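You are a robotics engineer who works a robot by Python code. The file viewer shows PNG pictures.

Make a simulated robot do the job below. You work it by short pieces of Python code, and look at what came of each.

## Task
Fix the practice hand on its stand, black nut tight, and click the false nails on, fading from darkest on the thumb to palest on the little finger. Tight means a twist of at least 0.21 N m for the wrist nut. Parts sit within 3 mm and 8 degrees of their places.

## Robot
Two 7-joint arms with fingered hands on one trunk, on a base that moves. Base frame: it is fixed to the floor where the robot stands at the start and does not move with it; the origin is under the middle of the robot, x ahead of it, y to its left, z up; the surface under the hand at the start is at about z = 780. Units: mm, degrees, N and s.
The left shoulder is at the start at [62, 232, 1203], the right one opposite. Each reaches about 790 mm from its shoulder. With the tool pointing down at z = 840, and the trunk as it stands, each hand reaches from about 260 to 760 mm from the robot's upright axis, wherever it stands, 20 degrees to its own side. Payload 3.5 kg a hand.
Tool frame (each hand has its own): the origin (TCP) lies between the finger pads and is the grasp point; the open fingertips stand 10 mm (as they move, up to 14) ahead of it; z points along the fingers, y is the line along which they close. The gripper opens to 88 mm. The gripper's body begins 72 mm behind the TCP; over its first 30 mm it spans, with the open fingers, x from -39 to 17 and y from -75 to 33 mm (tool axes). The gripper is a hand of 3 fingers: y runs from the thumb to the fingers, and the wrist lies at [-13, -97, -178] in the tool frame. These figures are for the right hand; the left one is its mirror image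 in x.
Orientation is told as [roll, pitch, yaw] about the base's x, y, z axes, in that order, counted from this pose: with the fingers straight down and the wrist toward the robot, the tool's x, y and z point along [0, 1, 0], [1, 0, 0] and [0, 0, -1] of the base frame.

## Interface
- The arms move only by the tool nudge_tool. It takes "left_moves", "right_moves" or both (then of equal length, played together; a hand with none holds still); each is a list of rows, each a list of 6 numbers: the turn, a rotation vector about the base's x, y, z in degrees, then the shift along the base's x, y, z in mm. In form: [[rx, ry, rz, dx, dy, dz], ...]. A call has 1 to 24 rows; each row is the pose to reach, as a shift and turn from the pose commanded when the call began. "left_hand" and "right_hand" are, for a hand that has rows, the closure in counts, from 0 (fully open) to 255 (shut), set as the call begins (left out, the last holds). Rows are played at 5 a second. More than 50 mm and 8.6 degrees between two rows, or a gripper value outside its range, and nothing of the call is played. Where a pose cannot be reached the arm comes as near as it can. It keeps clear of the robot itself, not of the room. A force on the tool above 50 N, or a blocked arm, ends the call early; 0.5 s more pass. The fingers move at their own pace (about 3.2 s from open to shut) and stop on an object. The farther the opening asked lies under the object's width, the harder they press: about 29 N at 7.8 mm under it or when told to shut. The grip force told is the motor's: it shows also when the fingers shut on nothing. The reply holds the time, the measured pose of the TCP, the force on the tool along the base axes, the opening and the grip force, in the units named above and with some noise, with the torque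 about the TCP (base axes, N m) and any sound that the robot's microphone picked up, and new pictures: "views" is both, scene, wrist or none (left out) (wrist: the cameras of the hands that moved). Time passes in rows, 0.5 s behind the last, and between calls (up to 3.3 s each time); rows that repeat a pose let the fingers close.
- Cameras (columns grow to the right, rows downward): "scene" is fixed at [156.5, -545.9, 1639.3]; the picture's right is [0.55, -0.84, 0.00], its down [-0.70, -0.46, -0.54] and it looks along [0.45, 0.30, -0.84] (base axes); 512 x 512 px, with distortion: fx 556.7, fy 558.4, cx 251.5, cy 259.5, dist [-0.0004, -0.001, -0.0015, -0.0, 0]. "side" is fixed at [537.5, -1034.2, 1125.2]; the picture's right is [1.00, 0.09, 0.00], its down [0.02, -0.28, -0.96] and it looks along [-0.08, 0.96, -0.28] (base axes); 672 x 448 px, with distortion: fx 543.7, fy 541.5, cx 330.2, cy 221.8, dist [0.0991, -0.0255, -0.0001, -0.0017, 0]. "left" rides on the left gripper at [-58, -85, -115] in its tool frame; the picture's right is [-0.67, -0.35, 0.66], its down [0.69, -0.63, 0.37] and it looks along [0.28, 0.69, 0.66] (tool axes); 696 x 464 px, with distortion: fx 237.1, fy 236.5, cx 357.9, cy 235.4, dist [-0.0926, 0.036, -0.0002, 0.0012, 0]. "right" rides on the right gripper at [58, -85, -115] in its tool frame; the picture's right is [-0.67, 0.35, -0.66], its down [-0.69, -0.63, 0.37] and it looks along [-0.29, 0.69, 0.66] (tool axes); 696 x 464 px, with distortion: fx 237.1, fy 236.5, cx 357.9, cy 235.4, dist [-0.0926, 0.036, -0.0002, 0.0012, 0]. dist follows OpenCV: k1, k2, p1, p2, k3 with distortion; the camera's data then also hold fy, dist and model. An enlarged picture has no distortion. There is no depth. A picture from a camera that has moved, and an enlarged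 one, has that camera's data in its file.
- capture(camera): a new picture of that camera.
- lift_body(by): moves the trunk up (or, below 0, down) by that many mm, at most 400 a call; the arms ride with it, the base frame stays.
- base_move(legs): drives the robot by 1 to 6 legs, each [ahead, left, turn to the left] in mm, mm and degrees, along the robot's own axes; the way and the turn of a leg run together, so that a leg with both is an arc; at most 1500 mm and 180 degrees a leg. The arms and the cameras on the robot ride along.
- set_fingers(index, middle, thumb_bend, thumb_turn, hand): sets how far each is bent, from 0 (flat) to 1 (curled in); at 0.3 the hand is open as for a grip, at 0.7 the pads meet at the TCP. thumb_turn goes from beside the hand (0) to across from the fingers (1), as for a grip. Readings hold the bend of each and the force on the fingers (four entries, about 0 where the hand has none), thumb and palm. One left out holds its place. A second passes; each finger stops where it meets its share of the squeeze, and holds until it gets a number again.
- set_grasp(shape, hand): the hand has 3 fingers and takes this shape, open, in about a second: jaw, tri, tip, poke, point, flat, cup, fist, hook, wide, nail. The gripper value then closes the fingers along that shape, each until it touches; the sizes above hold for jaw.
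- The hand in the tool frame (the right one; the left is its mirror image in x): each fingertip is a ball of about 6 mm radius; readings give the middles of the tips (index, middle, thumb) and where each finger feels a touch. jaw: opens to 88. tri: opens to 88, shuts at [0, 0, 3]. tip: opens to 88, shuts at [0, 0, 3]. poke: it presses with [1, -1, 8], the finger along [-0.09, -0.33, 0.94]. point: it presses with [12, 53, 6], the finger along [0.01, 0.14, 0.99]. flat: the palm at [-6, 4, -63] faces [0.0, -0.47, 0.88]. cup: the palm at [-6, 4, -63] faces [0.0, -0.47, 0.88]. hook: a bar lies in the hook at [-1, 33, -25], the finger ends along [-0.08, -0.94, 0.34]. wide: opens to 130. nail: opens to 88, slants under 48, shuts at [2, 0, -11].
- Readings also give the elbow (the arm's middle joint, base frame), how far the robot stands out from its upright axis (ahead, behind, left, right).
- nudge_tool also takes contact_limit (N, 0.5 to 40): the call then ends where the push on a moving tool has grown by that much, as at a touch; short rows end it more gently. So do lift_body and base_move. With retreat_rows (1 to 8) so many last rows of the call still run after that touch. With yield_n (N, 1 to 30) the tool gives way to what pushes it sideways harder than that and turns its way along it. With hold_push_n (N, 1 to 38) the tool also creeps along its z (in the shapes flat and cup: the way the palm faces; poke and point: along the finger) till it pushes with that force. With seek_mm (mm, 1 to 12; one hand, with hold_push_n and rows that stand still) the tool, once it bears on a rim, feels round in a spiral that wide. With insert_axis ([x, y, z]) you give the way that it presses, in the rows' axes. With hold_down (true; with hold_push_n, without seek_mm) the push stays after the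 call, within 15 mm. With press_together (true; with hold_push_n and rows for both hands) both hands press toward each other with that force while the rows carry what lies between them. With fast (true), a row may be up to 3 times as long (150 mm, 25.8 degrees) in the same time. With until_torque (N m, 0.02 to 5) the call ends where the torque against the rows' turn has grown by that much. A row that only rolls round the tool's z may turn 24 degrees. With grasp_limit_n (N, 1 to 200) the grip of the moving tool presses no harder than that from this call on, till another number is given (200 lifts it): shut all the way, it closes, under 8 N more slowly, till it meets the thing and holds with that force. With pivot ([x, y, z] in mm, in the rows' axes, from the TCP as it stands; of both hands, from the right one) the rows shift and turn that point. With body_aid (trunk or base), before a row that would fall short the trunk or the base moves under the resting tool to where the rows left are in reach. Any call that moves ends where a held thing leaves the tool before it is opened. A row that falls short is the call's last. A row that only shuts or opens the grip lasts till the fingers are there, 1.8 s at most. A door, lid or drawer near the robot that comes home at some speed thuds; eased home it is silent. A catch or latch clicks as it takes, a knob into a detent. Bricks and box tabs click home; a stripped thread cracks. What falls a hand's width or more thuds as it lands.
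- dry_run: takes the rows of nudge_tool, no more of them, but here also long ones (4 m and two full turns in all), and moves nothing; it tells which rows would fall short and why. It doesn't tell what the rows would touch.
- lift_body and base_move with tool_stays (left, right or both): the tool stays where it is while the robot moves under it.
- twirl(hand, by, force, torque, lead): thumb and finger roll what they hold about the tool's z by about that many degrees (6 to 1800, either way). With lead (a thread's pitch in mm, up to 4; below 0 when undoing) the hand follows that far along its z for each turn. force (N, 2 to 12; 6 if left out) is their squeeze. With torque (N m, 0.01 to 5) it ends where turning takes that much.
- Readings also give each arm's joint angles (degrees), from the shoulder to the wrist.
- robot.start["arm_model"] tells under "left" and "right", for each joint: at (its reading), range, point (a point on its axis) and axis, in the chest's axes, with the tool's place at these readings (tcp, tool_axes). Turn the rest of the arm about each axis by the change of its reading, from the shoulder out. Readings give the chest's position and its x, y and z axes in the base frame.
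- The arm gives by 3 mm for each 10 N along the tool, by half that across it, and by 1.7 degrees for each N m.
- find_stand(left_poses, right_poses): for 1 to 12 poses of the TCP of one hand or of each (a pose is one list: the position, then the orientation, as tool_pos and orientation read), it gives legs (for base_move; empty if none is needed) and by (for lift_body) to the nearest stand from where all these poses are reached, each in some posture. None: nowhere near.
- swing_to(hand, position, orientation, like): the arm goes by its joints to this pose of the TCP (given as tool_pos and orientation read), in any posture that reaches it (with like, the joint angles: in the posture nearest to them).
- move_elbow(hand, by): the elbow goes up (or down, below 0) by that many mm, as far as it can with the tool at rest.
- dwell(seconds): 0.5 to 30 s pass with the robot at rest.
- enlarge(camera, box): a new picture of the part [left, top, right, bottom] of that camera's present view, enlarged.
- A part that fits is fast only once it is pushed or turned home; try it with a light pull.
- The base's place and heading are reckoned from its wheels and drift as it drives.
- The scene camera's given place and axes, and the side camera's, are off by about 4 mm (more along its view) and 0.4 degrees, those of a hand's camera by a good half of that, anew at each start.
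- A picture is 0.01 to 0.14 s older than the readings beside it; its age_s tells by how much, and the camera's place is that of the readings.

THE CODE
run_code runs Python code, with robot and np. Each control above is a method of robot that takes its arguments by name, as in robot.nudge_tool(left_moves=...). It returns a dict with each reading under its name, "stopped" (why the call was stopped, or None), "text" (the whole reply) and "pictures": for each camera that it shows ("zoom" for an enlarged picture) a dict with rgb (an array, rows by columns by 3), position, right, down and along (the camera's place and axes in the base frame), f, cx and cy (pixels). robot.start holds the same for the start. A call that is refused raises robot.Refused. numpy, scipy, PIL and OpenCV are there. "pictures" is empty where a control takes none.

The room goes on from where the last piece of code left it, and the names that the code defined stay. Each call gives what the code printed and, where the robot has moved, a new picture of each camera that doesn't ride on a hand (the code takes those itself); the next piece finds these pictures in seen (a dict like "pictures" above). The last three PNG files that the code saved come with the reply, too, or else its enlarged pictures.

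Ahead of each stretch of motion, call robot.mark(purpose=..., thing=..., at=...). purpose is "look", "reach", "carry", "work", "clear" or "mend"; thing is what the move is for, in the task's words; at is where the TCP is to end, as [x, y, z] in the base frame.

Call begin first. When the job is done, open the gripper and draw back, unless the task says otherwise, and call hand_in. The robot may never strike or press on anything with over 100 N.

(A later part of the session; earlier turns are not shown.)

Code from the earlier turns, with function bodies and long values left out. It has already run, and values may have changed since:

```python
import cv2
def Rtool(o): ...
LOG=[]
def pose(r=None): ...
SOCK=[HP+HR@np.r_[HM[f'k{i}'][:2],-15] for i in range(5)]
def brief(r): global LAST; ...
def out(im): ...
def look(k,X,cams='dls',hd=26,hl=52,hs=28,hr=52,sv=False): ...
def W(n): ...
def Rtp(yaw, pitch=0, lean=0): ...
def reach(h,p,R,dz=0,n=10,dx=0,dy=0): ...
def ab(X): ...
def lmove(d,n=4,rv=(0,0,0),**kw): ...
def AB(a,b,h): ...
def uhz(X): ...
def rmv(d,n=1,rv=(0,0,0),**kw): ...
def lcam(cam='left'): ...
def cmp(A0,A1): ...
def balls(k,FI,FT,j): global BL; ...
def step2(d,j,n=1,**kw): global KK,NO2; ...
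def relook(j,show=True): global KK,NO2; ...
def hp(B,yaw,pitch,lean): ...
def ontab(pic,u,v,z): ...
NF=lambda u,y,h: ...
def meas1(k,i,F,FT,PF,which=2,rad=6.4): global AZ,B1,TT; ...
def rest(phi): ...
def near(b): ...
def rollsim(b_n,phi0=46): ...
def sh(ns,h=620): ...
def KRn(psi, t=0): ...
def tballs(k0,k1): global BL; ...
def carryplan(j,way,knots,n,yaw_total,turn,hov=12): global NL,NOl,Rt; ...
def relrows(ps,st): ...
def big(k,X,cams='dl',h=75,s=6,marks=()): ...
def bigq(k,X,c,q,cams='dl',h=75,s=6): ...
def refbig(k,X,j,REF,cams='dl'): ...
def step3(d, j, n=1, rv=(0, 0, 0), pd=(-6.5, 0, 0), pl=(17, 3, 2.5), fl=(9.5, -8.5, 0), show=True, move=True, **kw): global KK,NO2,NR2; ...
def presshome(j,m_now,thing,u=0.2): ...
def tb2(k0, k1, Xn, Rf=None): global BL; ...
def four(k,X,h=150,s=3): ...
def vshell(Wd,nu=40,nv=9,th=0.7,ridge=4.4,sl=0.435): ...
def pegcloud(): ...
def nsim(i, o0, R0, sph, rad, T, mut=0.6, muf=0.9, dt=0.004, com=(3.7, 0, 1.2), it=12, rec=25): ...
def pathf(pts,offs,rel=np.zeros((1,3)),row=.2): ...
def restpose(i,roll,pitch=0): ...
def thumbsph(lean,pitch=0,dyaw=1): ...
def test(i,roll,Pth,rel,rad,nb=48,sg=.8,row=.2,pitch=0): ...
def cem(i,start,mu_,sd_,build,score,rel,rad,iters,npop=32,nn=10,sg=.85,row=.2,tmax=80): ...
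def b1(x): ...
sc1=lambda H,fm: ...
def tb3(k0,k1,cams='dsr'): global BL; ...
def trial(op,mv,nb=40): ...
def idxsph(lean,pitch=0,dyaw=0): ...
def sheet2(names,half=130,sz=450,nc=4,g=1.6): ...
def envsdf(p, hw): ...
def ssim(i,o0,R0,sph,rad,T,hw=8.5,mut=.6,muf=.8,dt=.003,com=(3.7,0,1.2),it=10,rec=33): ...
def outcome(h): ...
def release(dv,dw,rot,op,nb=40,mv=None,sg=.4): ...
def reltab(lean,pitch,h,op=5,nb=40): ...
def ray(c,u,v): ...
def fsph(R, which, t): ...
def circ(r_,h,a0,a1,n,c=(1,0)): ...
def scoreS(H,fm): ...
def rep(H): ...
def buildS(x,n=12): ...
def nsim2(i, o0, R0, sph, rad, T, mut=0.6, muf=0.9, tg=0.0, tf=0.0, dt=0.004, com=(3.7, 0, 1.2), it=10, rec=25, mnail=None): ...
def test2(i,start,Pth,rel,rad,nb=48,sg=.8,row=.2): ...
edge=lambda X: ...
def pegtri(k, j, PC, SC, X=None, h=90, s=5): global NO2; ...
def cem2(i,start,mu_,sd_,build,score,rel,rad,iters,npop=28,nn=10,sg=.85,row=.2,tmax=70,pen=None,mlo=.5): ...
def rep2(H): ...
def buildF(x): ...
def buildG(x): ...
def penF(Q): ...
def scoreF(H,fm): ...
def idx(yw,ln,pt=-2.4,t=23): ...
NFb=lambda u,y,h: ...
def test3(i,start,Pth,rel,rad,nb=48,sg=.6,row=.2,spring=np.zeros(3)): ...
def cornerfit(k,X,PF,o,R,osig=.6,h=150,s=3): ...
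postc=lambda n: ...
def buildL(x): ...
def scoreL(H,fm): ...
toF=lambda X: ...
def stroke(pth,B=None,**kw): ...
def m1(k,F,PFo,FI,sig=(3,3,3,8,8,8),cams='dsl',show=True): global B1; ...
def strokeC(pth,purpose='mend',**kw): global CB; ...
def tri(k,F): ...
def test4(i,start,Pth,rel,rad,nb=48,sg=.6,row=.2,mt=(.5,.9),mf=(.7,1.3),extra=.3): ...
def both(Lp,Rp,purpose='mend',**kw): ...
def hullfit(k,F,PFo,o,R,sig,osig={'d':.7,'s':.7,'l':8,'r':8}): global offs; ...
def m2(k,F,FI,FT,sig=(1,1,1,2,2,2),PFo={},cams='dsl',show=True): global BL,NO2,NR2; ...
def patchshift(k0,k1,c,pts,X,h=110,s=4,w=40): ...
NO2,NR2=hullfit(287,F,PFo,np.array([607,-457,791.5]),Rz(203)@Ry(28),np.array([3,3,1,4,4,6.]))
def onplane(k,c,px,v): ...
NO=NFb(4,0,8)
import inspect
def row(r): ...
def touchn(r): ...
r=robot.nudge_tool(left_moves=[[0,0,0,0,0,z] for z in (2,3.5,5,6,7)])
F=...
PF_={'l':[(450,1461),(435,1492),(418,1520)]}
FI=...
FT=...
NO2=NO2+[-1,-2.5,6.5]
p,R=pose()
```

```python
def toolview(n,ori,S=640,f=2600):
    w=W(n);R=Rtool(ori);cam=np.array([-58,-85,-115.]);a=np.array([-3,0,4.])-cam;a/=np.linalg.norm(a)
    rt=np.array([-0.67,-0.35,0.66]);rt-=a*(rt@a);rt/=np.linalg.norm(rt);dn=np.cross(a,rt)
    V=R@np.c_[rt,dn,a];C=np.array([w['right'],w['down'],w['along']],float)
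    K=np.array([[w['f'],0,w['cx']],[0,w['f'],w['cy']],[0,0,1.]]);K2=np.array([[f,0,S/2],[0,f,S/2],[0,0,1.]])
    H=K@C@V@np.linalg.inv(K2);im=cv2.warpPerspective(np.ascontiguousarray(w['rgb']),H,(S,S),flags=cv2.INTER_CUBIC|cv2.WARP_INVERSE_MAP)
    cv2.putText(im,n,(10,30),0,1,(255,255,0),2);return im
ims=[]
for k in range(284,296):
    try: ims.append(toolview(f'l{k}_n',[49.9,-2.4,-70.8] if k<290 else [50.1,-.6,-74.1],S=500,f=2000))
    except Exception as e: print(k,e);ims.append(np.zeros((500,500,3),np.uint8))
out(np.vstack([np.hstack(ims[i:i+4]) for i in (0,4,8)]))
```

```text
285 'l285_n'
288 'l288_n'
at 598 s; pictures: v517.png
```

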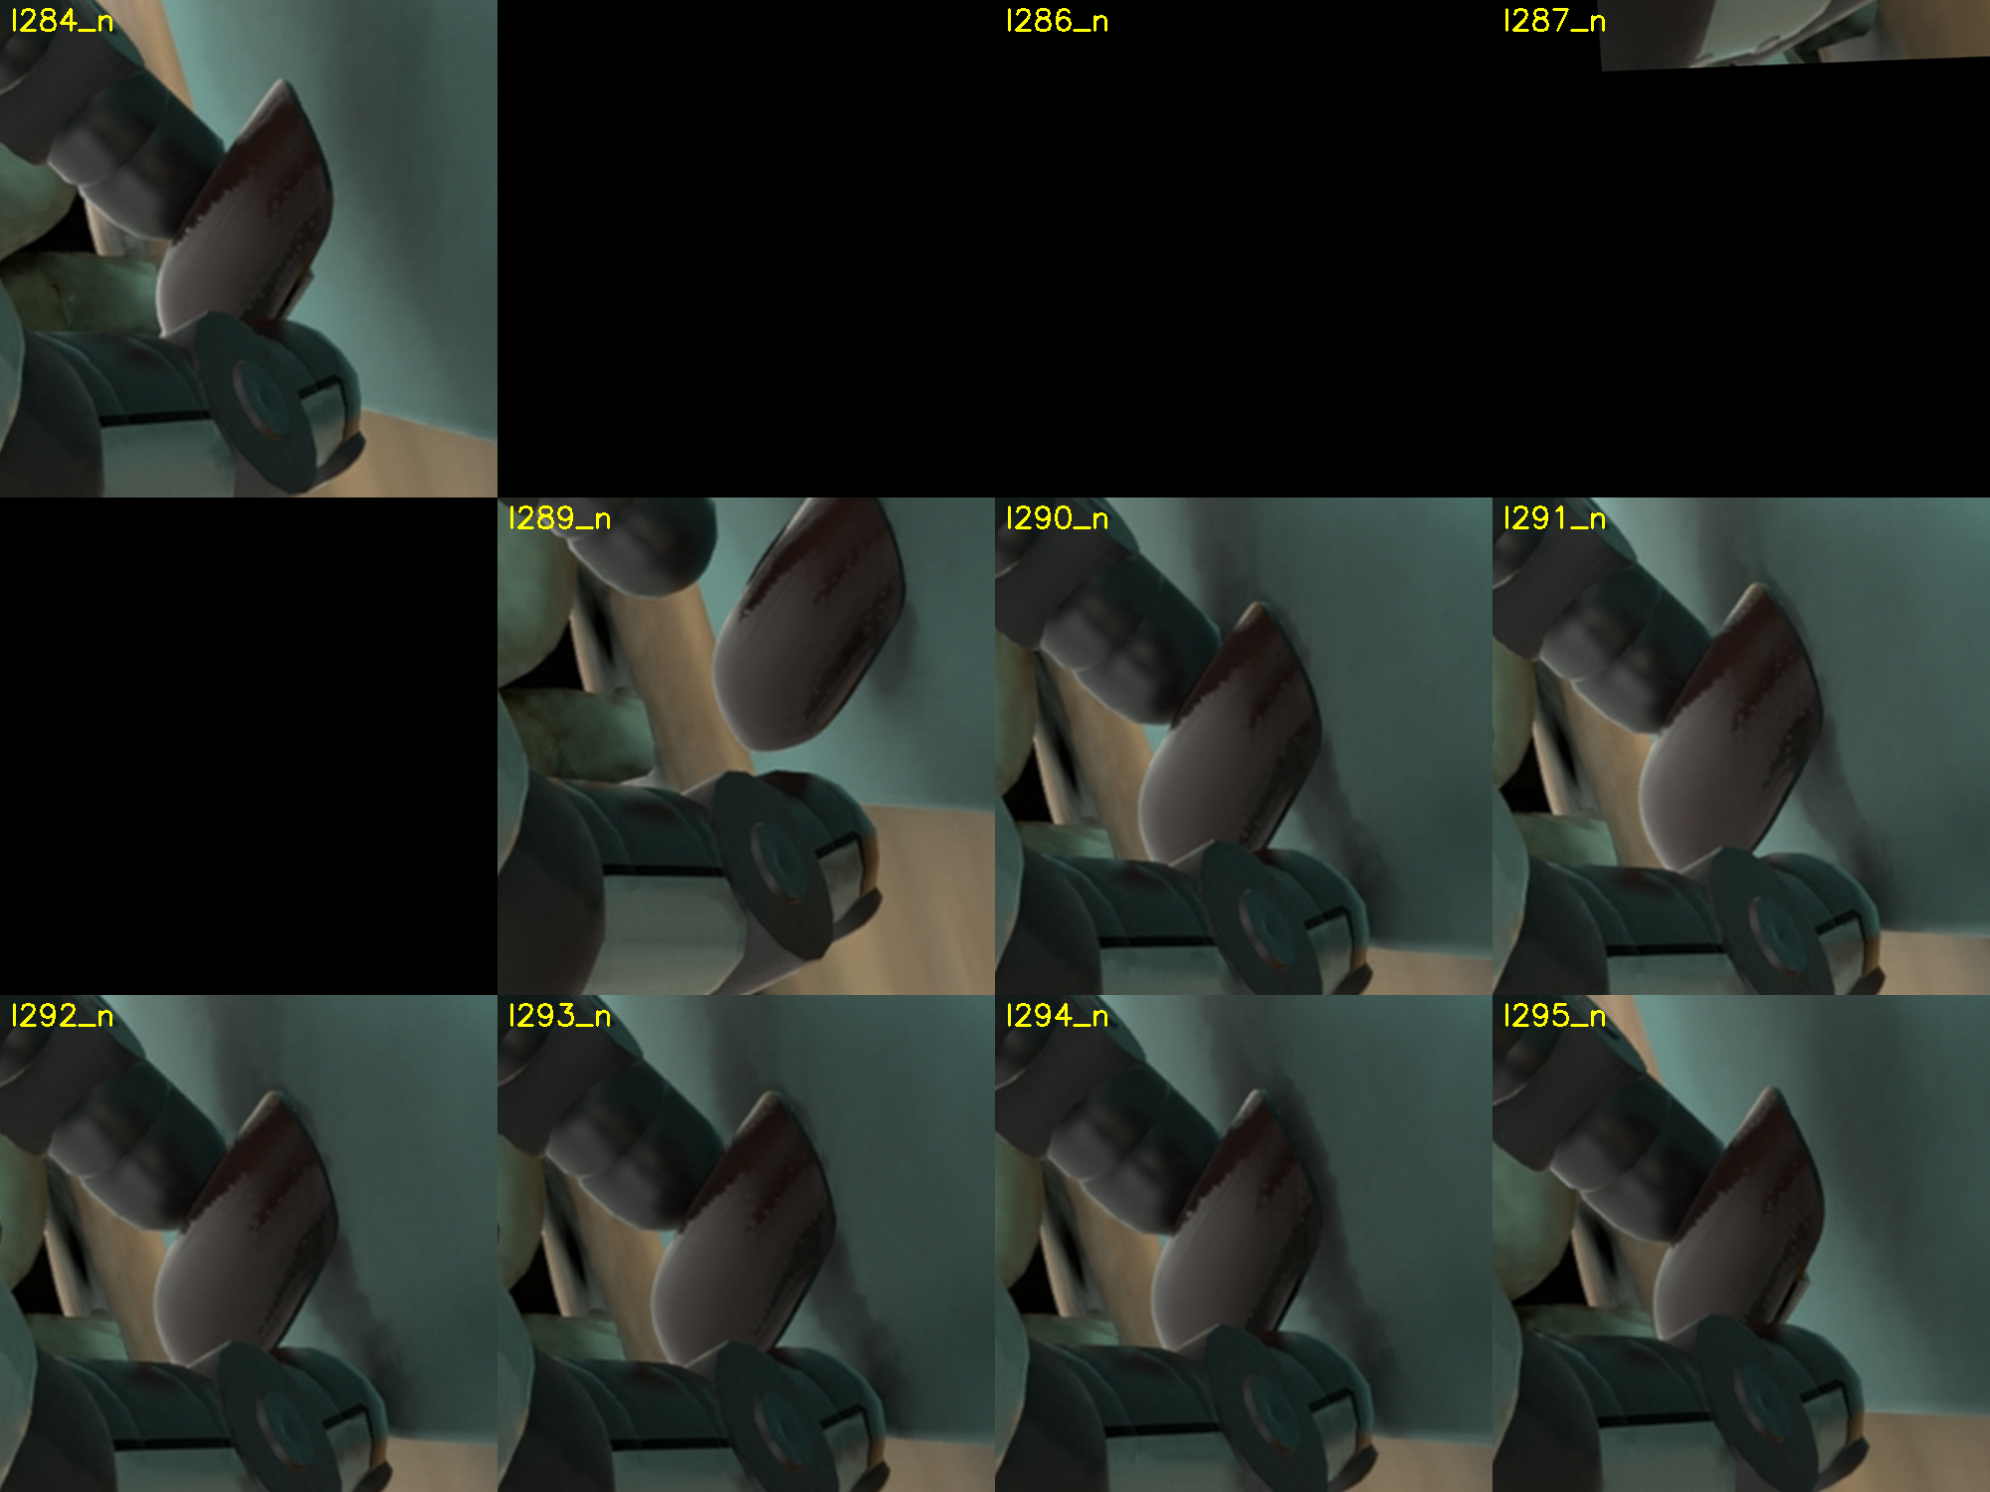

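```python
oris={281:[49.8,-2.3,-71.0],282:[49.9,-2.4,-70.8],283:[49.9,-2.4,-70.8],284:[49.9,-2.3,-70.9],293:[50.1,-.6,-74.1],294:[50.1,-.6,-74.1],295:[50,-.6,-74.2],280:[49.8,-2.3,-71.0]}
TV={}
for k in sorted(oris):
    try: TV[k]=toolview(f'l{k}_n',oris[k],S=500,f=2600)
    except Exception as e: print(k,e);TV[k]=np.zeros((500,500,3),np.uint8)
gm=lambda im:(255*(im/255.)**.6).astype(np.uint8)
ims=[gm(TV[k]) for k in (281,282,283,284,293,294,295,280)]
out(np.vstack([np.hstack(ims[i:i+4]) for i in (0,4)]))
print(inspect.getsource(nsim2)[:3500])
```

```text
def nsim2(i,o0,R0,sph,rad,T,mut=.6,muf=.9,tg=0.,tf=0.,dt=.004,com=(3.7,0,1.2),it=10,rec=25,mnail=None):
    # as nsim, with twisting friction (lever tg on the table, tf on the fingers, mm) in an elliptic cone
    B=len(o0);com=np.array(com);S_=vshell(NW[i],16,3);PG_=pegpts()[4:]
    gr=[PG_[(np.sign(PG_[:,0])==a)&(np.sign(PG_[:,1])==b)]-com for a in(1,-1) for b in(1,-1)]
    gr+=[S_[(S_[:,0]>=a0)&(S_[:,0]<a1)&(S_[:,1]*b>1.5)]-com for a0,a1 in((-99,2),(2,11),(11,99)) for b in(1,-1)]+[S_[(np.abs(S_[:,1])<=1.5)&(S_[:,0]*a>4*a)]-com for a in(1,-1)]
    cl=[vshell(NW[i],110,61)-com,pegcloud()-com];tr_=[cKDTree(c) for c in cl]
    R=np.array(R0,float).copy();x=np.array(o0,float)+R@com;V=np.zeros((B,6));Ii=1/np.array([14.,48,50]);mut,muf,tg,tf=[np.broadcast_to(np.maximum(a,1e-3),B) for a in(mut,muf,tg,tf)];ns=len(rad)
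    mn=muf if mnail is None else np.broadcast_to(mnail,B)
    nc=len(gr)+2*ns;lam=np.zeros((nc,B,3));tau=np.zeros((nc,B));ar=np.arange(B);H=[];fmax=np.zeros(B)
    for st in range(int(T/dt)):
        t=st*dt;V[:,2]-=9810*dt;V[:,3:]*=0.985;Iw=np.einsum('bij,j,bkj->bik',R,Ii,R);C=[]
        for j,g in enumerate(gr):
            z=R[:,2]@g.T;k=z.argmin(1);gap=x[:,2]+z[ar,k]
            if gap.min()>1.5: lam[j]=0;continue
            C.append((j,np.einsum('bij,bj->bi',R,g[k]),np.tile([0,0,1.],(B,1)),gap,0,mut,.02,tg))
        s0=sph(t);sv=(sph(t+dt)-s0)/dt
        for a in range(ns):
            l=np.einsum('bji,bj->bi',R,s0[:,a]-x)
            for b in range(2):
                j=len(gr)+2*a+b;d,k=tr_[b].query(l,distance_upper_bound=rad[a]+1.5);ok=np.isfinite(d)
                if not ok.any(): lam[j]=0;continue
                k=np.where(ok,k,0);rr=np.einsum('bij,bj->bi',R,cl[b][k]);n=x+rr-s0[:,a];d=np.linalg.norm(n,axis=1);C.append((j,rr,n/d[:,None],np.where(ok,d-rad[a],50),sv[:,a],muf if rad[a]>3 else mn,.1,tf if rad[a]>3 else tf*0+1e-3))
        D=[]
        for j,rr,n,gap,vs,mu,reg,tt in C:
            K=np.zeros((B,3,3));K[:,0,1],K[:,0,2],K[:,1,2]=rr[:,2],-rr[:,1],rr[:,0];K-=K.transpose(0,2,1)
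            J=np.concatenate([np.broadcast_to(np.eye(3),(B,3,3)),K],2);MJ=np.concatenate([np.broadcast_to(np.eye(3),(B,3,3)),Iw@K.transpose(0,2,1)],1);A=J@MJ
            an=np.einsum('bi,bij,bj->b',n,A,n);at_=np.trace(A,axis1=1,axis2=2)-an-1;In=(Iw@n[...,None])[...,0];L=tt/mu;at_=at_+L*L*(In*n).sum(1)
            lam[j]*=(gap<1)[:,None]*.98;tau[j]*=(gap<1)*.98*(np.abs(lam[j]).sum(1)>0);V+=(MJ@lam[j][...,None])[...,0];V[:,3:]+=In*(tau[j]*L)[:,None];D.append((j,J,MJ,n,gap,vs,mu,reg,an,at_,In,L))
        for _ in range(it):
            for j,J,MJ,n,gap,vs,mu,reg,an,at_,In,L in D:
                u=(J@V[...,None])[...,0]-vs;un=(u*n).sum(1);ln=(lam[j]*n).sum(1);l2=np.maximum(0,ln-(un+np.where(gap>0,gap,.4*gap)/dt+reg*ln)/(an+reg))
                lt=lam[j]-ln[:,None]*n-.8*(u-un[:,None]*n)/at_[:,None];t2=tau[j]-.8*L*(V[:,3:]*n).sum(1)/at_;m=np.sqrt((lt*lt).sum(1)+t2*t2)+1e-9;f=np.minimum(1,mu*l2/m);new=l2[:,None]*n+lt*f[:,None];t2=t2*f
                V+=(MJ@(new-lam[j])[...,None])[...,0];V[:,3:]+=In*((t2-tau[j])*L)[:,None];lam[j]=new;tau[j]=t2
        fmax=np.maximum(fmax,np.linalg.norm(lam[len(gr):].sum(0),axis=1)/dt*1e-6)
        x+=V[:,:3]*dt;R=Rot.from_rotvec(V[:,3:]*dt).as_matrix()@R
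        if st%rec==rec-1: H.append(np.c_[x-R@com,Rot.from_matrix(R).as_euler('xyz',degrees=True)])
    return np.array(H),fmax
at 598 s; pictures: v518.png
```

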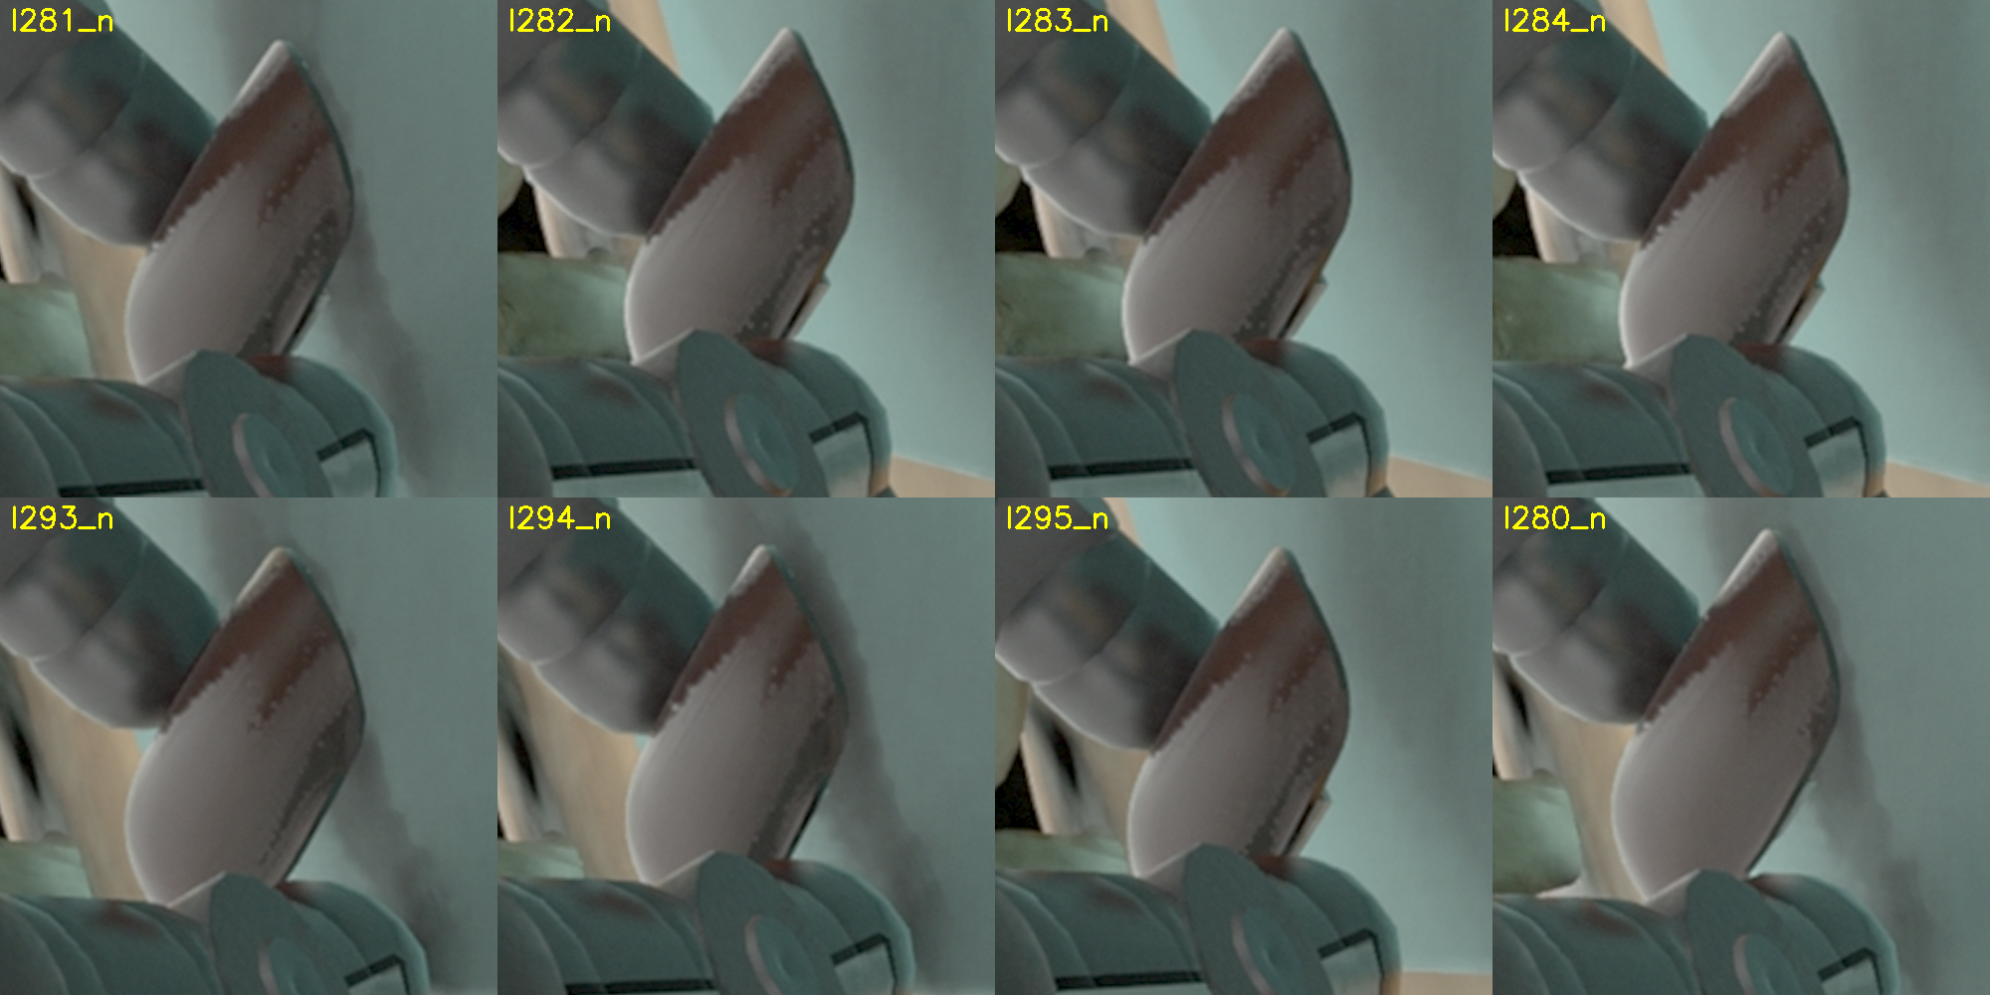

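```python
cams_=[]
for r in LOG:
    p_,R_=pose(r);cams_.append(p_+R_@np.array([-58,-85,-115.]))
cams_=np.array(cams_)
def two(r):
    to=[r[k] for k in r if 'touch' in k and k.startswith('left')]
    return to[0] if to and to[0][0] is not None and to[0][2] is not None else None
print([k for k in W('l295_n').keys()])
M={}
j0=len(LOG)-1
for k in range(295,0,-1):
    try: w=W(f'l{k}_n')
    except Exception: continue
    d=np.linalg.norm(cams_[:j0+1]-np.array(w['position']),axis=1)+0.15*(j0-np.arange(j0+1));j=d.argmin()
    if d[j]<4: M[k]=j;j0=j
for k in sorted(M):
    r=LOG[M[k]];t_=two(r)
    if t_: print(k,r['t'],r['left_tool_pos'][2],r['left_orientation'],r['left_finger forces'][0],r['left_finger forces'][4],t_[0],t_[2])
```

```text
['position', 'right', 'down', 'along', 'f', 'cx', 'cy', 'age_s', 'rgb']
26 180.8 806.8 [0.2, 0.3, -18.4] 3.3 6.7 [-6.4, 8.8, 2.8] [-1.5, -7.1, 2.3]
32 196.7 807.2 [-0.2, -1.1, -18.3] 3.8 4.3 [-1.4, 6.7, 3.6] [-0.1, -7.7, 3.5]
33 196.7 807.2 [-0.2, -1.1, -18.3] 3.8 4.3 [-1.4, 6.7, 3.6] [-0.1, -7.7, 3.5]
34 197.6 811.2 [-0.2, -1.1, -18.4] 3.9 3.9 [-1.3, 6.6, 2.9] [0.1, -5.1, 3.5]
35 203.0 866.7 [-0.1, -0.9, -108.1] 4.2 4.2 [-1.1, 6.7, 2.8] [-1.3, -6.7, 2.7]
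37 203.7 859.3 [0.0, -1.0, -105.1] 4.2 4.2 [-1.1, 6.9, 2.8] [-0.5, -6.7, 3.3]
40 203.7 859.3 [0.0, -1.0, -105.1] 4.2 4.2 [-1.1, 6.9, 2.8] [-0.5, -6.7, 3.3]
43 225.1 805.7 [0.0, -0.8, -17.8] 3.0 3.3 [-1.1, 5.9, 0.7] [-0.9, -6.9, 2.3]
44 225.1 805.7 [0.0, -0.8, -17.8] 3.0 3.3 [-1.1, 5.9, 0.7] [-0.9, -6.9, 2.3]
47 225.1 805.7 [0.0, -0.8, -17.8] 3.0 3.3 [-1.1, 5.9, 0.7] [-0.9, -6.9, 2.3]
48 225.1 805.7 [0.0, -0.8, -17.8] 3.0 3.3 [-1.1, 5.9, 0.7] [-0.9, -6.9, 2.3]
49 225.1 805.7 [0.0, -0.8, -17.8] 3.0 3.3 [-1.1, 5.9, 0.7] [-0.9, -6.9, 2.3]
50 226.2 810.3 [0.0, -0.8, -17.8] 3.1 3.1 [-1.9, 4.8, 0.4] [-1.3, -7.0, 1.3]
51 226.2 810.3 [0.0, -0.8, -17.8] 3.1 3.1 [-1.9, 4.8, 0.4] [-1.3, -7.0, 1.3]
62 233.7 809.5 [0.0, -0.8, -17.8] 2.1 2.1 [-0.7, 7.6, 2.9] [-0.4, -5.9, 0.6]
63 233.7 809.5 [0.0, -0.8, -17.8] 2.1 2.1 [-0.7, 7.6, 2.9] [-0.4, -5.9, 0.6]
65 239.5 861.7 [-0.3, -1.1, -108.3] 2.0 1.9 [-1.0, 6.7, 3.3] [-0.9, -5.9, 0.9]
66 240.4 858.4 [-0.3, -0.9, -107.7] 2.0 2.0 [-0.7, 7.4, 3.1] [-1.4, -5.9, 0.4]
67 240.4 858.4 [-0.3, -0.9, -107.7] 2.0 2.0 [-0.7, 7.4, 3.1] [-1.4, -5.9, 0.4]
68 240.4 858.4 [-0.3, -0.9, -107.7] 2.0 2.0 [-0.7, 7.4, 3.1] [-1.4, -5.9, 0.4]
71 247.7 798.6 [-0.3, -1.0, -107.3] 1.8 2.5 [-1.9, 7.4, 4.0] [-2.4, -8.8, 5.1]
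82 275.3 792.7 [47.4, -3.8, -46.7] 1.9 2.0 [-0.9, 11.5, -5.1] [-1.8, -14.9, -4.9]
98 312.9 841.1 [1.2, 27.9, 11.7] 2.0 2.1 [-2.2, 2.4, 3.3] [-1.2, -5.4, 3.2]
99 312.9 841.1 [1.2, 27.9, 11.7] 2.0 2.1 [-2.2, 2.4, 3.3] [-1.2, -5.4, 3.2]
100 312.9 841.1 [1.2, 27.9, 11.7] 2.0 2.1 [-2.2, 2.4, 3.3] [-1.2, -5.4, 3.2]
101 312.9 841.1 [1.2, 27.9, 11.7] 2.0 2.1 [-2.2, 2.4, 3.3] [-1.2, -5.4, 3.2]
118 350.2 790.9 [0.1, -0.9, 125.1] 1.9 1.9 [-0.3, 7.1, 3.8] [0.3, -6.7, 2.9]
119 350.2 790.9 [0.1, -0.9, 125.1] 1.9 1.9 [-0.3, 7.1, 3.8] [0.3, -6.7, 2.9]
120 350.2 790.9 [0.1, -0.9, 125.1] 1.9 1.9 [-0.3, 7.1, 3.8] [0.3, -6.7, 2.9]
121 351.3 802.9 [0.1, -0.9, 125.0] 1.8 1.8 [-0.1, 7.4, 3.6] [0.0, -5.5, 4.0]
122 357.1 865.6 [-28.2, 0.6, -107.7] 1.7 1.6 [0.4, 6.7, 3.9] [-0.4, -6.1, 4.3]
123 359.3 858.4 [-28.2, 0.6, -107.7] 1.9 1.7 [-0.1, 7.4, 4.1] [-0.6, -5.6, 3.0]
124 359.3 858.4 [-28.2, 0.6, -107.7] 1.9 1.7 [-0.1, 7.4, 4.1] [-0.6, -5.6, 3.0]
125 359.3 858.4 [-28.2, 0.6, -107.7] 1.9 1.7 [-0.1, 7.4, 4.1] [-0.6, -5.6, 3.0]
126 359.3 858.4 [-28.2, 0.6, -107.7] 1.9 1.7 [-0.1, 7.4, 4.1] [-0.6, -5.6, 3.0]
127 360.8 855.7 [-28.2, 0.6, -107.7] 2.0 1.7 [0.4, 7.4, 4.0] [-0.5, -5.5, 4.5]
128 360.8 855.7 [-28.2, 0.6, -107.7] 2.0 1.7 [0.4, 7.4, 4.0] [-0.5, -5.5, 4.5]
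145 393.6 811.0 [-1.8, -24.6, -65.7] 2.2 2.2 [-1.4, 2.5, 4.5] [0.5, -1.2, 3.0]
146 393.6 811.0 [-1.8, -24.6, -65.7] 2.2 2.2 [-1.4, 2.5, 4.5] [0.5, -1.2, 3.0]
147 393.6 811.0 [-1.8, -24.6, -65.7] 2.2 2.2 [-1.4, 2.5, 4.5] [0.5, -1.2, 3.0]
149 401.3 865.6 [9.9, 62.3, 170.2] 2.3 2.2 [-0.7, 1.4, 3.9] [1.0, -1.0, 4.3]
150 401.3 865.6 [9.9, 62.3, 170.2] 2.3 2.2 [-0.7, 1.4, 3.9] [1.0, -1.0, 4.3]
151 403.1 861.0 [9.9, 62.3, 170.1] 2.3 3.2 [0.7, 2.1, 2.0] [-0.3, -0.9, 4.5]
152 403.1 861.0 [9.9, 62.3, 170.1] 2.3 3.2 [0.7, 2.1, 2.0] [-0.3, -0.9, 4.5]
153 403.8 864.4 [9.8, 62.3, 170.1] 2.2 2.3 [-0.4, 2.5, 4.1] [0.5, -1.1, 4.2]
154 403.8 864.4 [9.8, 62.3, 170.1] 2.2 2.3 [-0.4, 2.5, 4.1] [0.5, -1.1, 4.2]
155 403.8 864.4 [9.8, 62.3, 170.1] 2.2 2.3 [-0.4, 2.5, 4.1] [0.5, -1.1, 4.2]
156 404.9 861.8 [9.9, 62.3, 170.1] 2.3 2.3 [0.4, 2.0, 3.4] [0.1, -0.4, 4.0]
157 404.9 861.8 [9.9, 62.3, 170.1] 2.3 2.3 [0.4, 2.0, 3.4] [0.1, -0.4, 4.0]
158 404.9 861.8 [9.9, 62.3, 170.1] 2.3 2.3 [0.4, 2.0, 3.4] [0.1, -0.4, 4.0]
159 404.9 861.8 [9.9, 62.3, 170.1] 2.3 2.3 [0.4, 2.0, 3.4] [0.1, -0.4, 4.0]
180 437.1 791.3 [46.0, -1.5, 171.0] 0.6 0.6 [-1.4, 7.0, 3.0] [-0.8, -6.5, 3.5]
181 437.1 791.3 [46.0, -1.5, 171.0] 0.6 0.6 [-1.4, 7.0, 3.0] [-0.8, -6.5, 3.5]
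183 441.7 863.4 [19.0, -1.4, -108.5] 0.7 0.9 [-1.0, 7.5, 4.8] [-1.5, -6.3, 4.8]
185 443.6 857.2 [19.1, -1.4, -108.5] 0.9 0.6 [-0.7, 7.6, 4.5] [-1.2, -6.3, 4.8]
186 443.6 857.2 [19.1, -1.4, -108.5] 0.9 0.6 [-0.7, 7.6, 4.5] [-1.2, -6.3, 4.8]
187 443.6 857.2 [19.1, -1.4, -108.5] 0.9 0.6 [-0.7, 7.6, 4.5] [-1.2, -6.3, 4.8]
188 443.6 857.2 [19.1, -1.4, -108.5] 0.9 0.6 [-0.7, 7.6, 4.5] [-1.2, -6.3, 4.8]
195 459.6 808.7 [0.1, -1.5, -17.9] 2.1 1.6 [0.1, 7.1, 4.6] [-0.7, -5.2, 5.4]
196 459.6 808.7 [0.1, -1.5, -17.9] 2.1 1.6 [0.1, 7.1, 4.6] [-0.7, -5.2, 5.4]
197 459.6 808.7 [0.1, -1.5, -17.9] 2.1 1.6 [0.1, 7.1, 4.6] [-0.7, -5.2, 5.4]
198 459.6 808.7 [0.1, -1.5, -17.9] 2.1 1.6 [0.1, 7.1, 4.6] [-0.7, -5.2, 5.4]
199 464.2 807.7 [0.1, -1.4, -17.9] 0.5 1.1 [-0.7, 6.6, 4.6] [-1.2, -3.4, 1.9]
200 464.2 807.7 [0.1, -1.4, -17.9] 0.5 1.1 [-0.7, 6.6, 4.6] [-1.2, -3.4, 1.9]
201 465.4 817.1 [0.1, -1.4, -17.9] 0.8 0.8 [-0.6, 7.9, 4.9] [-1.2, -4.0, 2.3]
207 476.6 791.2 [45.9, -2.5, -139.1] 0.6 0.8 [-1.0, 3.7, 2.4] [-1.1, -6.8, 4.6]
208 476.6 791.2 [45.9, -2.5, -139.1] 0.6 0.8 [-1.0, 3.7, 2.4] [-1.1, -6.8, 4.6]
213 486.0 790.0 [50.0, -2.5, -158.7] 0.8 0.7 [-1.3, 6.4, 5.7] [-0.9, -3.6, 1.0]
214 486.0 790.0 [50.0, -2.5, -158.7] 0.8 0.7 [-1.3, 6.4, 5.7] [-0.9, -3.6, 1.0]
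215 486.0 790.0 [50.0, -2.5, -158.7] 0.8 0.7 [-1.3, 6.4, 5.7] [-0.9, -3.6, 1.0]
216 486.0 790.0 [50.0, -2.5, -158.7] 0.8 0.7 [-1.3, 6.4, 5.7] [-0.9, -3.6, 1.0]
219 494.0 790.4 [50.2, -2.4, -139.5] 0.8 0.7 [-0.9, 4.7, 1.8] [-0.6, -6.7, 1.6]
222 495.2 796.5 [50.2, -2.4, -139.5] 0.9 0.9 [-0.6, 5.9, 2.8] [-0.4, -6.5, 2.4]
224 500.0 862.7 [22.1, -3.9, -109.2] 0.8 0.8 [-0.5, 4.9, 3.0] [-0.7, -5.9, 2.3]
236 518.6 798.8 [49.9, -2.1, -33.0] 0.8 0.8 [-0.8, 5.4, 3.9] [-0.1, -6.5, 4.6]
238 520.8 790.1 [49.9, -2.1, -33.0] 0.7 0.8 [-0.3, 4.9, 3.5] [0.3, -5.5, 2.4]
249 538.8 864.4 [22.6, 1.7, -102.2] 1.6 1.5 [-0.7, 4.7, 3.6] [-0.4, -6.7, 4.2]
250 539.7 862.5 [22.0, 2.6, -105.4] 1.7 1.5 [-0.6, 5.0, 4.2] [-0.3, -6.7, 3.6]
251 539.7 862.5 [22.0, 2.6, -105.4] 1.7 1.5 [-0.6, 5.0, 4.2] [-0.3, -6.7, 3.6]
252 541.4 858.0 [22.0, 2.6, -105.3] 1.7 1.5 [-1.1, 5.1, 3.9] [-1.6, -7.1, 4.3]
253 541.4 858.0 [22.0, 2.6, -105.3] 1.7 1.5 [-1.1, 5.1, 3.9] [-1.6, -7.1, 4.3]
279 588.3 797.4 [49.9, -2.4, -70.8] 1.2 1.1 [-1.0, 8.4, 4.1] [-1.1, -7.4, 3.9]
280 588.3 797.4 [49.9, -2.4, -70.8] 1.2 1.1 [-1.0, 8.4, 4.1] [-1.1, -7.4, 3.9]
281 588.3 797.4 [49.9, -2.4, -70.8] 1.2 1.1 [-1.0, 8.4, 4.1] [-1.1, -7.4, 3.9]
290 595.0 796.3 [50.1, -0.6, -74.1] 0.3 0.7 [-3.2, 15.8, 10.3] [-2.0, -17.1, 9.6]
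291 595.0 796.3 [50.1, -0.6, -74.1] 0.3 0.7 [-3.2, 15.8, 10.3] [-2.0, -17.1, 9.6]
292 595.0 796.3 [50.1, -0.6, -74.1] 0.3 0.7 [-3.2, 15.8, 10.3] [-2.0, -17.1, 9.6]
293 595.0 796.3 [50.1, -0.6, -74.1] 0.3 0.7 [-3.2, 15.8, 10.3] [-2.0, -17.1, 9.6]
294 595.0 796.3 [50.1, -0.6, -74.1] 0.3 0.7 [-3.2, 15.8, 10.3] [-2.0, -17.1, 9.6]
295 598.1 804.9 [50.0, -0.6, -74.2] 1.1 1.2 [-1.0, 8.0, 4.4] [-1.3, -6.8, 2.9]
at 598 s; pictures: none, as the robot has not moved
```

```python
for r in LOG:
    if r['t'] in (465.4,466.9,590.6,591.8,598.1): print(r['stopped'],'|',' | '.join(l for l in r['text'].split('\n') if not l.startswith('right_')),'\n')
for n_ in ('rows','ROWS'):
    if n_ in globals(): print(n_,np.array(globals()[n_]).round(1))
a,b=[cv2.cvtColor(TV[k],cv2.COLOR_RGB2GRAY).astype(np.float32) for k in (283,284)]
def sh(a,b,c,h=30):
    x,y=c;w=np.eye(2,3,dtype=np.float32);cc,w=cv2.findTransformECC(a[y-h:y+h,x-h:x+h],b[y-h:y+h,x-h:x+h],w,cv2.MOTION_TRANSLATION,(3,100,1e-5),None,5);return w[:,2].round(2),round(cc,3)
for nm,c in dict(tip=(288,45),peg=(322,290),thumb=(365,425),thumb2=(250,420),index=(45,165)).items(): print(nm,sh(a,b,c))
```

```text
None | t: 465.4 | left_tool_pos: [530.0, -495.8, 817.1] | left_orientation: [0.1, -1.4, -17.9] | left_wrist_force: [-0.3, 0.9, -0.4] | left_ft_torque: [0.03, 0.02, 0.05] | left_finger_gap: 12.0 | left_gripper_force: 1.3 | left_shape: tip | left_bend: [0.63, 0.95, 0.66, 1.0] | left_finger forces: [0.8, 0.1, 0.0, 0.0, 0.8, 0.1] | left_fingertips: [[-0.6, 13.0, 3.1], [6.6, -2.8, -42.0], [-0.1, -9.3, 1.9]] | left_touch: [[-0.6, 7.9, 4.9], -, [-1.2, -4.0, 2.3]] | left_joint angles: [49.7, 7.4, -57.5, 70.1, 31.5, -82.3, 89.3] | left_elbow: [352.4, -176.6, 1026.7] | left joints allow a turn about the tool's z of: [100.0, -50.0] | trunk travel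 left (down, up): [-302.0, 153.0] | robot x, y, heading: [36.9, -320.5, -15.2] | stands out: [556.0, 257.0, 304.0, 483.0] | chest position: [30.5, -320.7, 1225.4] | chest axes: [[0.9632, -0.2607, -0.066], [0.2614, 0.9652, 0.0012], [0.0634, -0.0184, 0.9978]] 

stopped in row 6 (left hand): the held thing left the tool; the commanded pose is now the measured one | t: 466.9 | left_tool_pos: [514.6, -439.0, 876.9] | left_orientation: [-0.1, -4.2, -40.1] | left_wrist_force: [0.1, 0.4, 0.4] | left_ft_torque: [0.01, -0.02, 0.0] | left_finger_gap: 11.0 | left_gripper_force: 0.0 | left_shape: tip | left_bend: [0.65, 0.93, 0.65, 1.0] | left_finger forces: [0.0, 0.1, 0.0, 0.0, 0.0, 0.0] | left_fingertips: [[-1.0, 11.1, 3.7], [7.4, -3.0, -39.4], [-0.2, -10.7, 2.6]] | left_joint angles: [47.1, 27.2, -57.0, 97.4, 43.7, -77.2, 68.9] | left_elbow: [373.9, -77.7, 1041.3] | left joints allow a turn about the tool's z of: [130.0, -80.0] | trunk travel left (down, up): [-302.0, 152.0] | robot x, y, heading: [36.9, -320.5, -15.2] | stands out: [537.0, 257.0, 390.0, 482.0] | chest position: [29.0, -318.4, 1225.8] | chest axes: [[0.9631, -0.2609, -0.0654], [0.2615, 0.9652, -0.0001], [0.0631, -0.017, 0.9979]] | stopped in row 6 (left hand): the held thing left the tool; the commanded pose is now the measured one 

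None | t: 590.6 | left_tool_pos: [604.0, -460.0, 804.9] | left_orientation: [49.9, -2.3, -70.9] | left_wrist_force: [-0.4, 0.6, 0.6] | left_mean force: [0.04, 0.13, -0.07] | left_ft_torque: [-0.02, 0.03, -0.02] | left_finger_gap: 13.2 | left_gripper_force: 1.7 | left_shape: tip | left_bend: [0.63, 0.95, 0.65, 1.0] | left_finger forces: [1.0, 0.0, 0.1, 0.0, 1.2, 0.0] | left_fingertips: [[0.8, 12.7, 2.8], [6.6, -4.2, -41.6], [-0.2, -11.8, 1.5]] | left_touch: [[-0.7, 9.2, 4.7], -, [-1.2, -6.5, 2.9]] | left_joint angles: [36.9, 5.4, -45.1, 66.3, -10.6, -49.1, 13.6] | left_elbow: [306.1, -162.8, 977.8] | trunk travel left (down, up): [-298.0, 156.0] | robot x, y, heading: [36.9, -320.5, -15.2] | stands out: [601.0, 257.0, 305.0, 541.0] | chest position: [30.2, -320.5, 1221.6] | chest axes: [[0.963, -0.2607, -0.0689], [0.2614, 0.9652, 0.0012], [0.0662, -0.0192, 0.9976]] 

stopped in row 5 (left hand): the held thing left the tool; the commanded pose is now the measured one | t: 591.8 | left_tool_pos: [591.5, -451.5, 839.1] | left_orientation: [41.2, -2.5, -82.7] | left_wrist_force: [-0.6, 0.9, -0.3] | left_ft_torque: [-0.02, -0.03, 0.05] | left_finger_gap: 11.0 | left_gripper_force: 0.1 | left_shape: tip | left_bend: [0.65, 0.94, 0.66, 1.0] | left_finger forces: [0.1, 0.1, 0.0, 0.0, 0.0, 0.1] | left_fingertips: [[0.0, 10.8, 3.1], [8.0, -3.8, -41.1], [0.2, -10.3, 2.0]] | left_joint angles: [40.2, 18.0, -48.4, 80.2, 21.7, -49.3, -3.1] | left_elbow: [342.0, -108.5, 997.3] | left joints allow a turn about the tool's z of: [110.0, -40.0] | trunk travel left (down, up): [-298.0, 157.0] | robot x, y, heading: [36.9, -320.5, -15.2] | stands out: [586.0, 257.0, 361.0, 541.0] | chest position: [30.4, -320.6, 1223.0] | chest axes: [[0.9629, -0.2607, -0.069], [0.2614, 0.9652, 0.0007], [0.0665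, -0.0187, 0.9976]] | stopped in row 5 (left hand): the held thing left the tool; the commanded pose is now the measured one 

None | t: 598.1 | left_tool_pos: [604.7, -460.6, 804.9] | left_orientation: [50.0, -0.6, -74.2] | left_wrist_force: [0.7, 0.6, -0.1] | left_ft_torque: [0.0, -0.01, -0.02] | left_finger_gap: 11.1 | left_gripper_force: 0.6 | left_shape: tip | left_bend: [0.62, 0.95, 0.65, 1.0] | left_finger forces: [1.1, 0.0, 0.0, 0.0, 1.2, 0.0] | left_fingertips: [[-0.2, 12.9, 4.1], [6.8, -3.2, -42.1], [0.4, -13.3, 2.7]] | left_touch: [[-1.0, 8.0, 4.4], -, [-1.3, -6.8, 2.9]] | left_joint angles: [37.5, 6.7, -45.5, 66.6, -6.5, -47.3, 8.1] | left_elbow: [309.0, -154.0, 980.4] | left joints allow a turn about the tool's z of: [80.0, -40.0] | trunk travel left (down, up): [-298.0, 157.0] | robot x, y, heading: [36.9, -320.5, -15.2] | stands out: [603.0, 257.0, 307.0, 541.0] | chest position: [30.0, -320.8, 1222.0] | chest axes: [[0.963, -0.2607, -0.069], [0.2614, 0.9652, 0.0012], [0.0663, -0.0191, 0.9976]] 

rows [[  -0.4    0.8   -1.3   -0.6    0.4    8.3]
 [  -1.4    2.9   -4.7   -2.6    1.7   17.5]
 [  -2.4    5.4   -8.5   -5.7    3.8   26.5]
 [  -3.2    8.   -12.6  -10.3    7.3   34.7]
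 [  -3.9   10.9  -16.8  -20.    17.6   43.4]
 [  -4.4   14.   -21.2  -33.9   33.8   52.1]
 [  -4.7   17.2  -25.6  -50.    53.7   60. ]
 [  -4.7   20.5  -29.9  -66.    74.6   66.2]
 [  -4.5   23.7  -34.2  -79.3   93.7   70. ]
 [  -4.1   26.9  -38.2  -88.3  108.7   70.9]
 [  -3.7   29.4  -41.3  -94.9  121.3   69.6]
 [  -3.7   29.4  -41.3 -100.6  132.4   66.7]
 [  -3.7   29.4  -41.3 -104.9  142.    62.9]
 [  -3.7   29.4  -41.3 -107.9  150.2   58.5]]
tip (array([-0.51,  5.  ], dtype=float32), 0.974)
peg (array([-0.31,  4.95], dtype=float32), 0.998)
thumb (array([-0.39,  4.39], dtype=float32), 0.99)
thumb2 (array([-0.73,  2.17], dtype=float32), 0.959)
index (array([-1.85,  3.6 ], dtype=float32), 0.974)
at 598 s; pictures: none, as the robot has not moved
```

```python
import linecache
fn=two.__code__.co_filename;print(fn,m2.__code__.co_filename)
pre=fn.rstrip('0123456789> ')
ks=[k for k in linecache.cache if k.startswith(pre)];print(len(ks))
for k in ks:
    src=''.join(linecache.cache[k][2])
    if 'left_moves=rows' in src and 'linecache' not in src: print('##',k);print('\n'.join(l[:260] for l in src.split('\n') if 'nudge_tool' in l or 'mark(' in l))
```

```text
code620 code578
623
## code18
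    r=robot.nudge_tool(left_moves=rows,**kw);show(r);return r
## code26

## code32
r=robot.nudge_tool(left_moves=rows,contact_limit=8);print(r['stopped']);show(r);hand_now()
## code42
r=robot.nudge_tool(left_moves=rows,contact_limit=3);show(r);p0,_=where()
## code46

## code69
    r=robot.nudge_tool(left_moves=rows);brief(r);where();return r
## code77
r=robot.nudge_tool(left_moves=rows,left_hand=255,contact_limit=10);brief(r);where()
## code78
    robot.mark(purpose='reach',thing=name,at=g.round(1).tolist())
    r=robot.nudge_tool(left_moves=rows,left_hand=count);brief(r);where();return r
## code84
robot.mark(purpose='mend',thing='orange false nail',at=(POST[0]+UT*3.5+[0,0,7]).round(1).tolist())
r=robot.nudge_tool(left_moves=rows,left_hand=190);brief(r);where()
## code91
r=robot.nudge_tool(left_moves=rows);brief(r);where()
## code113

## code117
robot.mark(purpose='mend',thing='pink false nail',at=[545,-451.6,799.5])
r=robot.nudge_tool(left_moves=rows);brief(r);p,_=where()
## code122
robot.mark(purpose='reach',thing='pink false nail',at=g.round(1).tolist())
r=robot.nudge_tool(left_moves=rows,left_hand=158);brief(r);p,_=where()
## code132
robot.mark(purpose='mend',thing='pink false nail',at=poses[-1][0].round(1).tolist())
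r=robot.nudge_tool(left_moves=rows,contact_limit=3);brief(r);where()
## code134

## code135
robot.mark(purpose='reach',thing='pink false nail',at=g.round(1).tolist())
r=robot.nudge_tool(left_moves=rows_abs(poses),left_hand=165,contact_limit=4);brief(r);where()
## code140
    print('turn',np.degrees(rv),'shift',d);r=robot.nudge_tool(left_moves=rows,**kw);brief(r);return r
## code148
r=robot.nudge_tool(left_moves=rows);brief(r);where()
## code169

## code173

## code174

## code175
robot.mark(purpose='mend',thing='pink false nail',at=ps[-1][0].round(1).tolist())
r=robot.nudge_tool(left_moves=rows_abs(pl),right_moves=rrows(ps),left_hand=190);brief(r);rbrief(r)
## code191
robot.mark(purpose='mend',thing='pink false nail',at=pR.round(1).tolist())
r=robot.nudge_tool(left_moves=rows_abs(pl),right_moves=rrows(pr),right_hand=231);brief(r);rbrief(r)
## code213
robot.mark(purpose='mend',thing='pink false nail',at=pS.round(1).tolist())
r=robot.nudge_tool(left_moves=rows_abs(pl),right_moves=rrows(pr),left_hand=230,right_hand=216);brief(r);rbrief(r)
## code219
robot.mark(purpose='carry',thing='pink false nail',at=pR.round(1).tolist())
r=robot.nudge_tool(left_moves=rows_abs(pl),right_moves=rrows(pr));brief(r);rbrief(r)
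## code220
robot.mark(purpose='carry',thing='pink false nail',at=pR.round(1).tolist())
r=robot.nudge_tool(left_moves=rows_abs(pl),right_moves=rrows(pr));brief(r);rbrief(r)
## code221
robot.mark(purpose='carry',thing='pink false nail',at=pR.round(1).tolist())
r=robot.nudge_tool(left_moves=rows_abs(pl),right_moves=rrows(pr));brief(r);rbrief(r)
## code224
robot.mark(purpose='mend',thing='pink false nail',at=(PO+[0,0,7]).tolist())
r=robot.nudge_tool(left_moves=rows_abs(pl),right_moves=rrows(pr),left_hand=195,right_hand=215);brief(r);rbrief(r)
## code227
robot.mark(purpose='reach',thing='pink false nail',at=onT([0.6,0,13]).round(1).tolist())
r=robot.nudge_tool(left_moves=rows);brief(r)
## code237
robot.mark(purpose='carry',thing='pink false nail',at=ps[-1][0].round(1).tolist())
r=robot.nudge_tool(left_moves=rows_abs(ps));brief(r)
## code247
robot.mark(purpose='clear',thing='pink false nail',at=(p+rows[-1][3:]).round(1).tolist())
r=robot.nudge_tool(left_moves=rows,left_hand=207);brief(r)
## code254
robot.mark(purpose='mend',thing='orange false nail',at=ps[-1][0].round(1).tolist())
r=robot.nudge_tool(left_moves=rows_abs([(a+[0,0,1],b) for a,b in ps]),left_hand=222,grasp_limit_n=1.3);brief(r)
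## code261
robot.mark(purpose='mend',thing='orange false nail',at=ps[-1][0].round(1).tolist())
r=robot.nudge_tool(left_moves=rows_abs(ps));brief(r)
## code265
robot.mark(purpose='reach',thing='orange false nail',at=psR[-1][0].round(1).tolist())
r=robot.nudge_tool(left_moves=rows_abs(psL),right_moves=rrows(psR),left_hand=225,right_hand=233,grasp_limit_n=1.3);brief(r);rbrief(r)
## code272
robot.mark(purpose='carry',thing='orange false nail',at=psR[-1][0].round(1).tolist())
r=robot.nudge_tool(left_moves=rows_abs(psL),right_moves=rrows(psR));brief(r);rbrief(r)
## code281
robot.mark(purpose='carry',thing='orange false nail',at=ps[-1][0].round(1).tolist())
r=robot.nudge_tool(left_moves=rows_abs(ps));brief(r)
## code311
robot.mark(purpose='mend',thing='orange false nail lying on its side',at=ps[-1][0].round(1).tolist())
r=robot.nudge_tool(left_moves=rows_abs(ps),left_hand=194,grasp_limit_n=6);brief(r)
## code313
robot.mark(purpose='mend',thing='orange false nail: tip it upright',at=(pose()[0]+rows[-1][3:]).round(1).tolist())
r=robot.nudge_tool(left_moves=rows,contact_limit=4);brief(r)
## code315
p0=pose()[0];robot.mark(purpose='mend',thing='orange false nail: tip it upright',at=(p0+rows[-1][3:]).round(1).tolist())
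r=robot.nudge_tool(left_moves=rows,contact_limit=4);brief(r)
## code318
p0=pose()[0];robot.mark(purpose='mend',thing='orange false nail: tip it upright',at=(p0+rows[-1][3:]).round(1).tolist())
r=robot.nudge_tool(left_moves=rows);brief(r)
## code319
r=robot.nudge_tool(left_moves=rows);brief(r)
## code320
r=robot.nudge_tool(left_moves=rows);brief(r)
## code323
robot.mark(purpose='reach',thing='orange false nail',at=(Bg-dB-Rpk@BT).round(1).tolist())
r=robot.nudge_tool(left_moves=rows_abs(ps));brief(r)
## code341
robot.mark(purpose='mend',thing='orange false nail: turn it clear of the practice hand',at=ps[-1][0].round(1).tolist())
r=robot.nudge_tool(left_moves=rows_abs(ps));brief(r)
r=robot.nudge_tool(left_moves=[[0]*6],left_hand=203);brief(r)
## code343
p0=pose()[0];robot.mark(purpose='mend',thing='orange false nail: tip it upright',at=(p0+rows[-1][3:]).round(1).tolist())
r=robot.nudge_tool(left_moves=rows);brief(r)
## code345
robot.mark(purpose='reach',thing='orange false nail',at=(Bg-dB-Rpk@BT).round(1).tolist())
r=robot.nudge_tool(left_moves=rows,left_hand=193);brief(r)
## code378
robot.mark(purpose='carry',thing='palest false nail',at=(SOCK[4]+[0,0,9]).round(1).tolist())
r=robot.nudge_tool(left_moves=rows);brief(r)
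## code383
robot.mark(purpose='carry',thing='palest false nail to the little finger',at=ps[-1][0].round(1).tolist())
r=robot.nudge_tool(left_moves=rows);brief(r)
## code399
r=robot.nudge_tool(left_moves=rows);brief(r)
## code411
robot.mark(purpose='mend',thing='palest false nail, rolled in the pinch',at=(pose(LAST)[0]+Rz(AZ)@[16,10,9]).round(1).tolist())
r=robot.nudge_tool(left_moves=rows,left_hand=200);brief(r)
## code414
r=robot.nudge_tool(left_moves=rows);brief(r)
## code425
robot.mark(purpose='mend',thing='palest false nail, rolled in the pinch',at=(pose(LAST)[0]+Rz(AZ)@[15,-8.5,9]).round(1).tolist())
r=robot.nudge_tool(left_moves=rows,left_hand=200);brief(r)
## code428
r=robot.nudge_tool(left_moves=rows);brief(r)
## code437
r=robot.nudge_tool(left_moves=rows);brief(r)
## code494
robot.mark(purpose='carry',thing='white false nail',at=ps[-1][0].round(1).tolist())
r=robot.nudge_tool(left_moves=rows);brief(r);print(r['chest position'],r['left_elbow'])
at 598 s; pictures: none, as the robot has not moved
```

```python
sel=[34,65,122,180,183,201,219,222,224,236,249,295]
ims=[gm(toolview(f'l{k}_n',LOG[M[k]]['left_orientation'],S=500,f=2300)) for k in sel]
out(np.vstack([np.hstack(ims[i:i+4]) for i in (0,4,8)]))
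```

```text
at 598 s; pictures: v519.png
```

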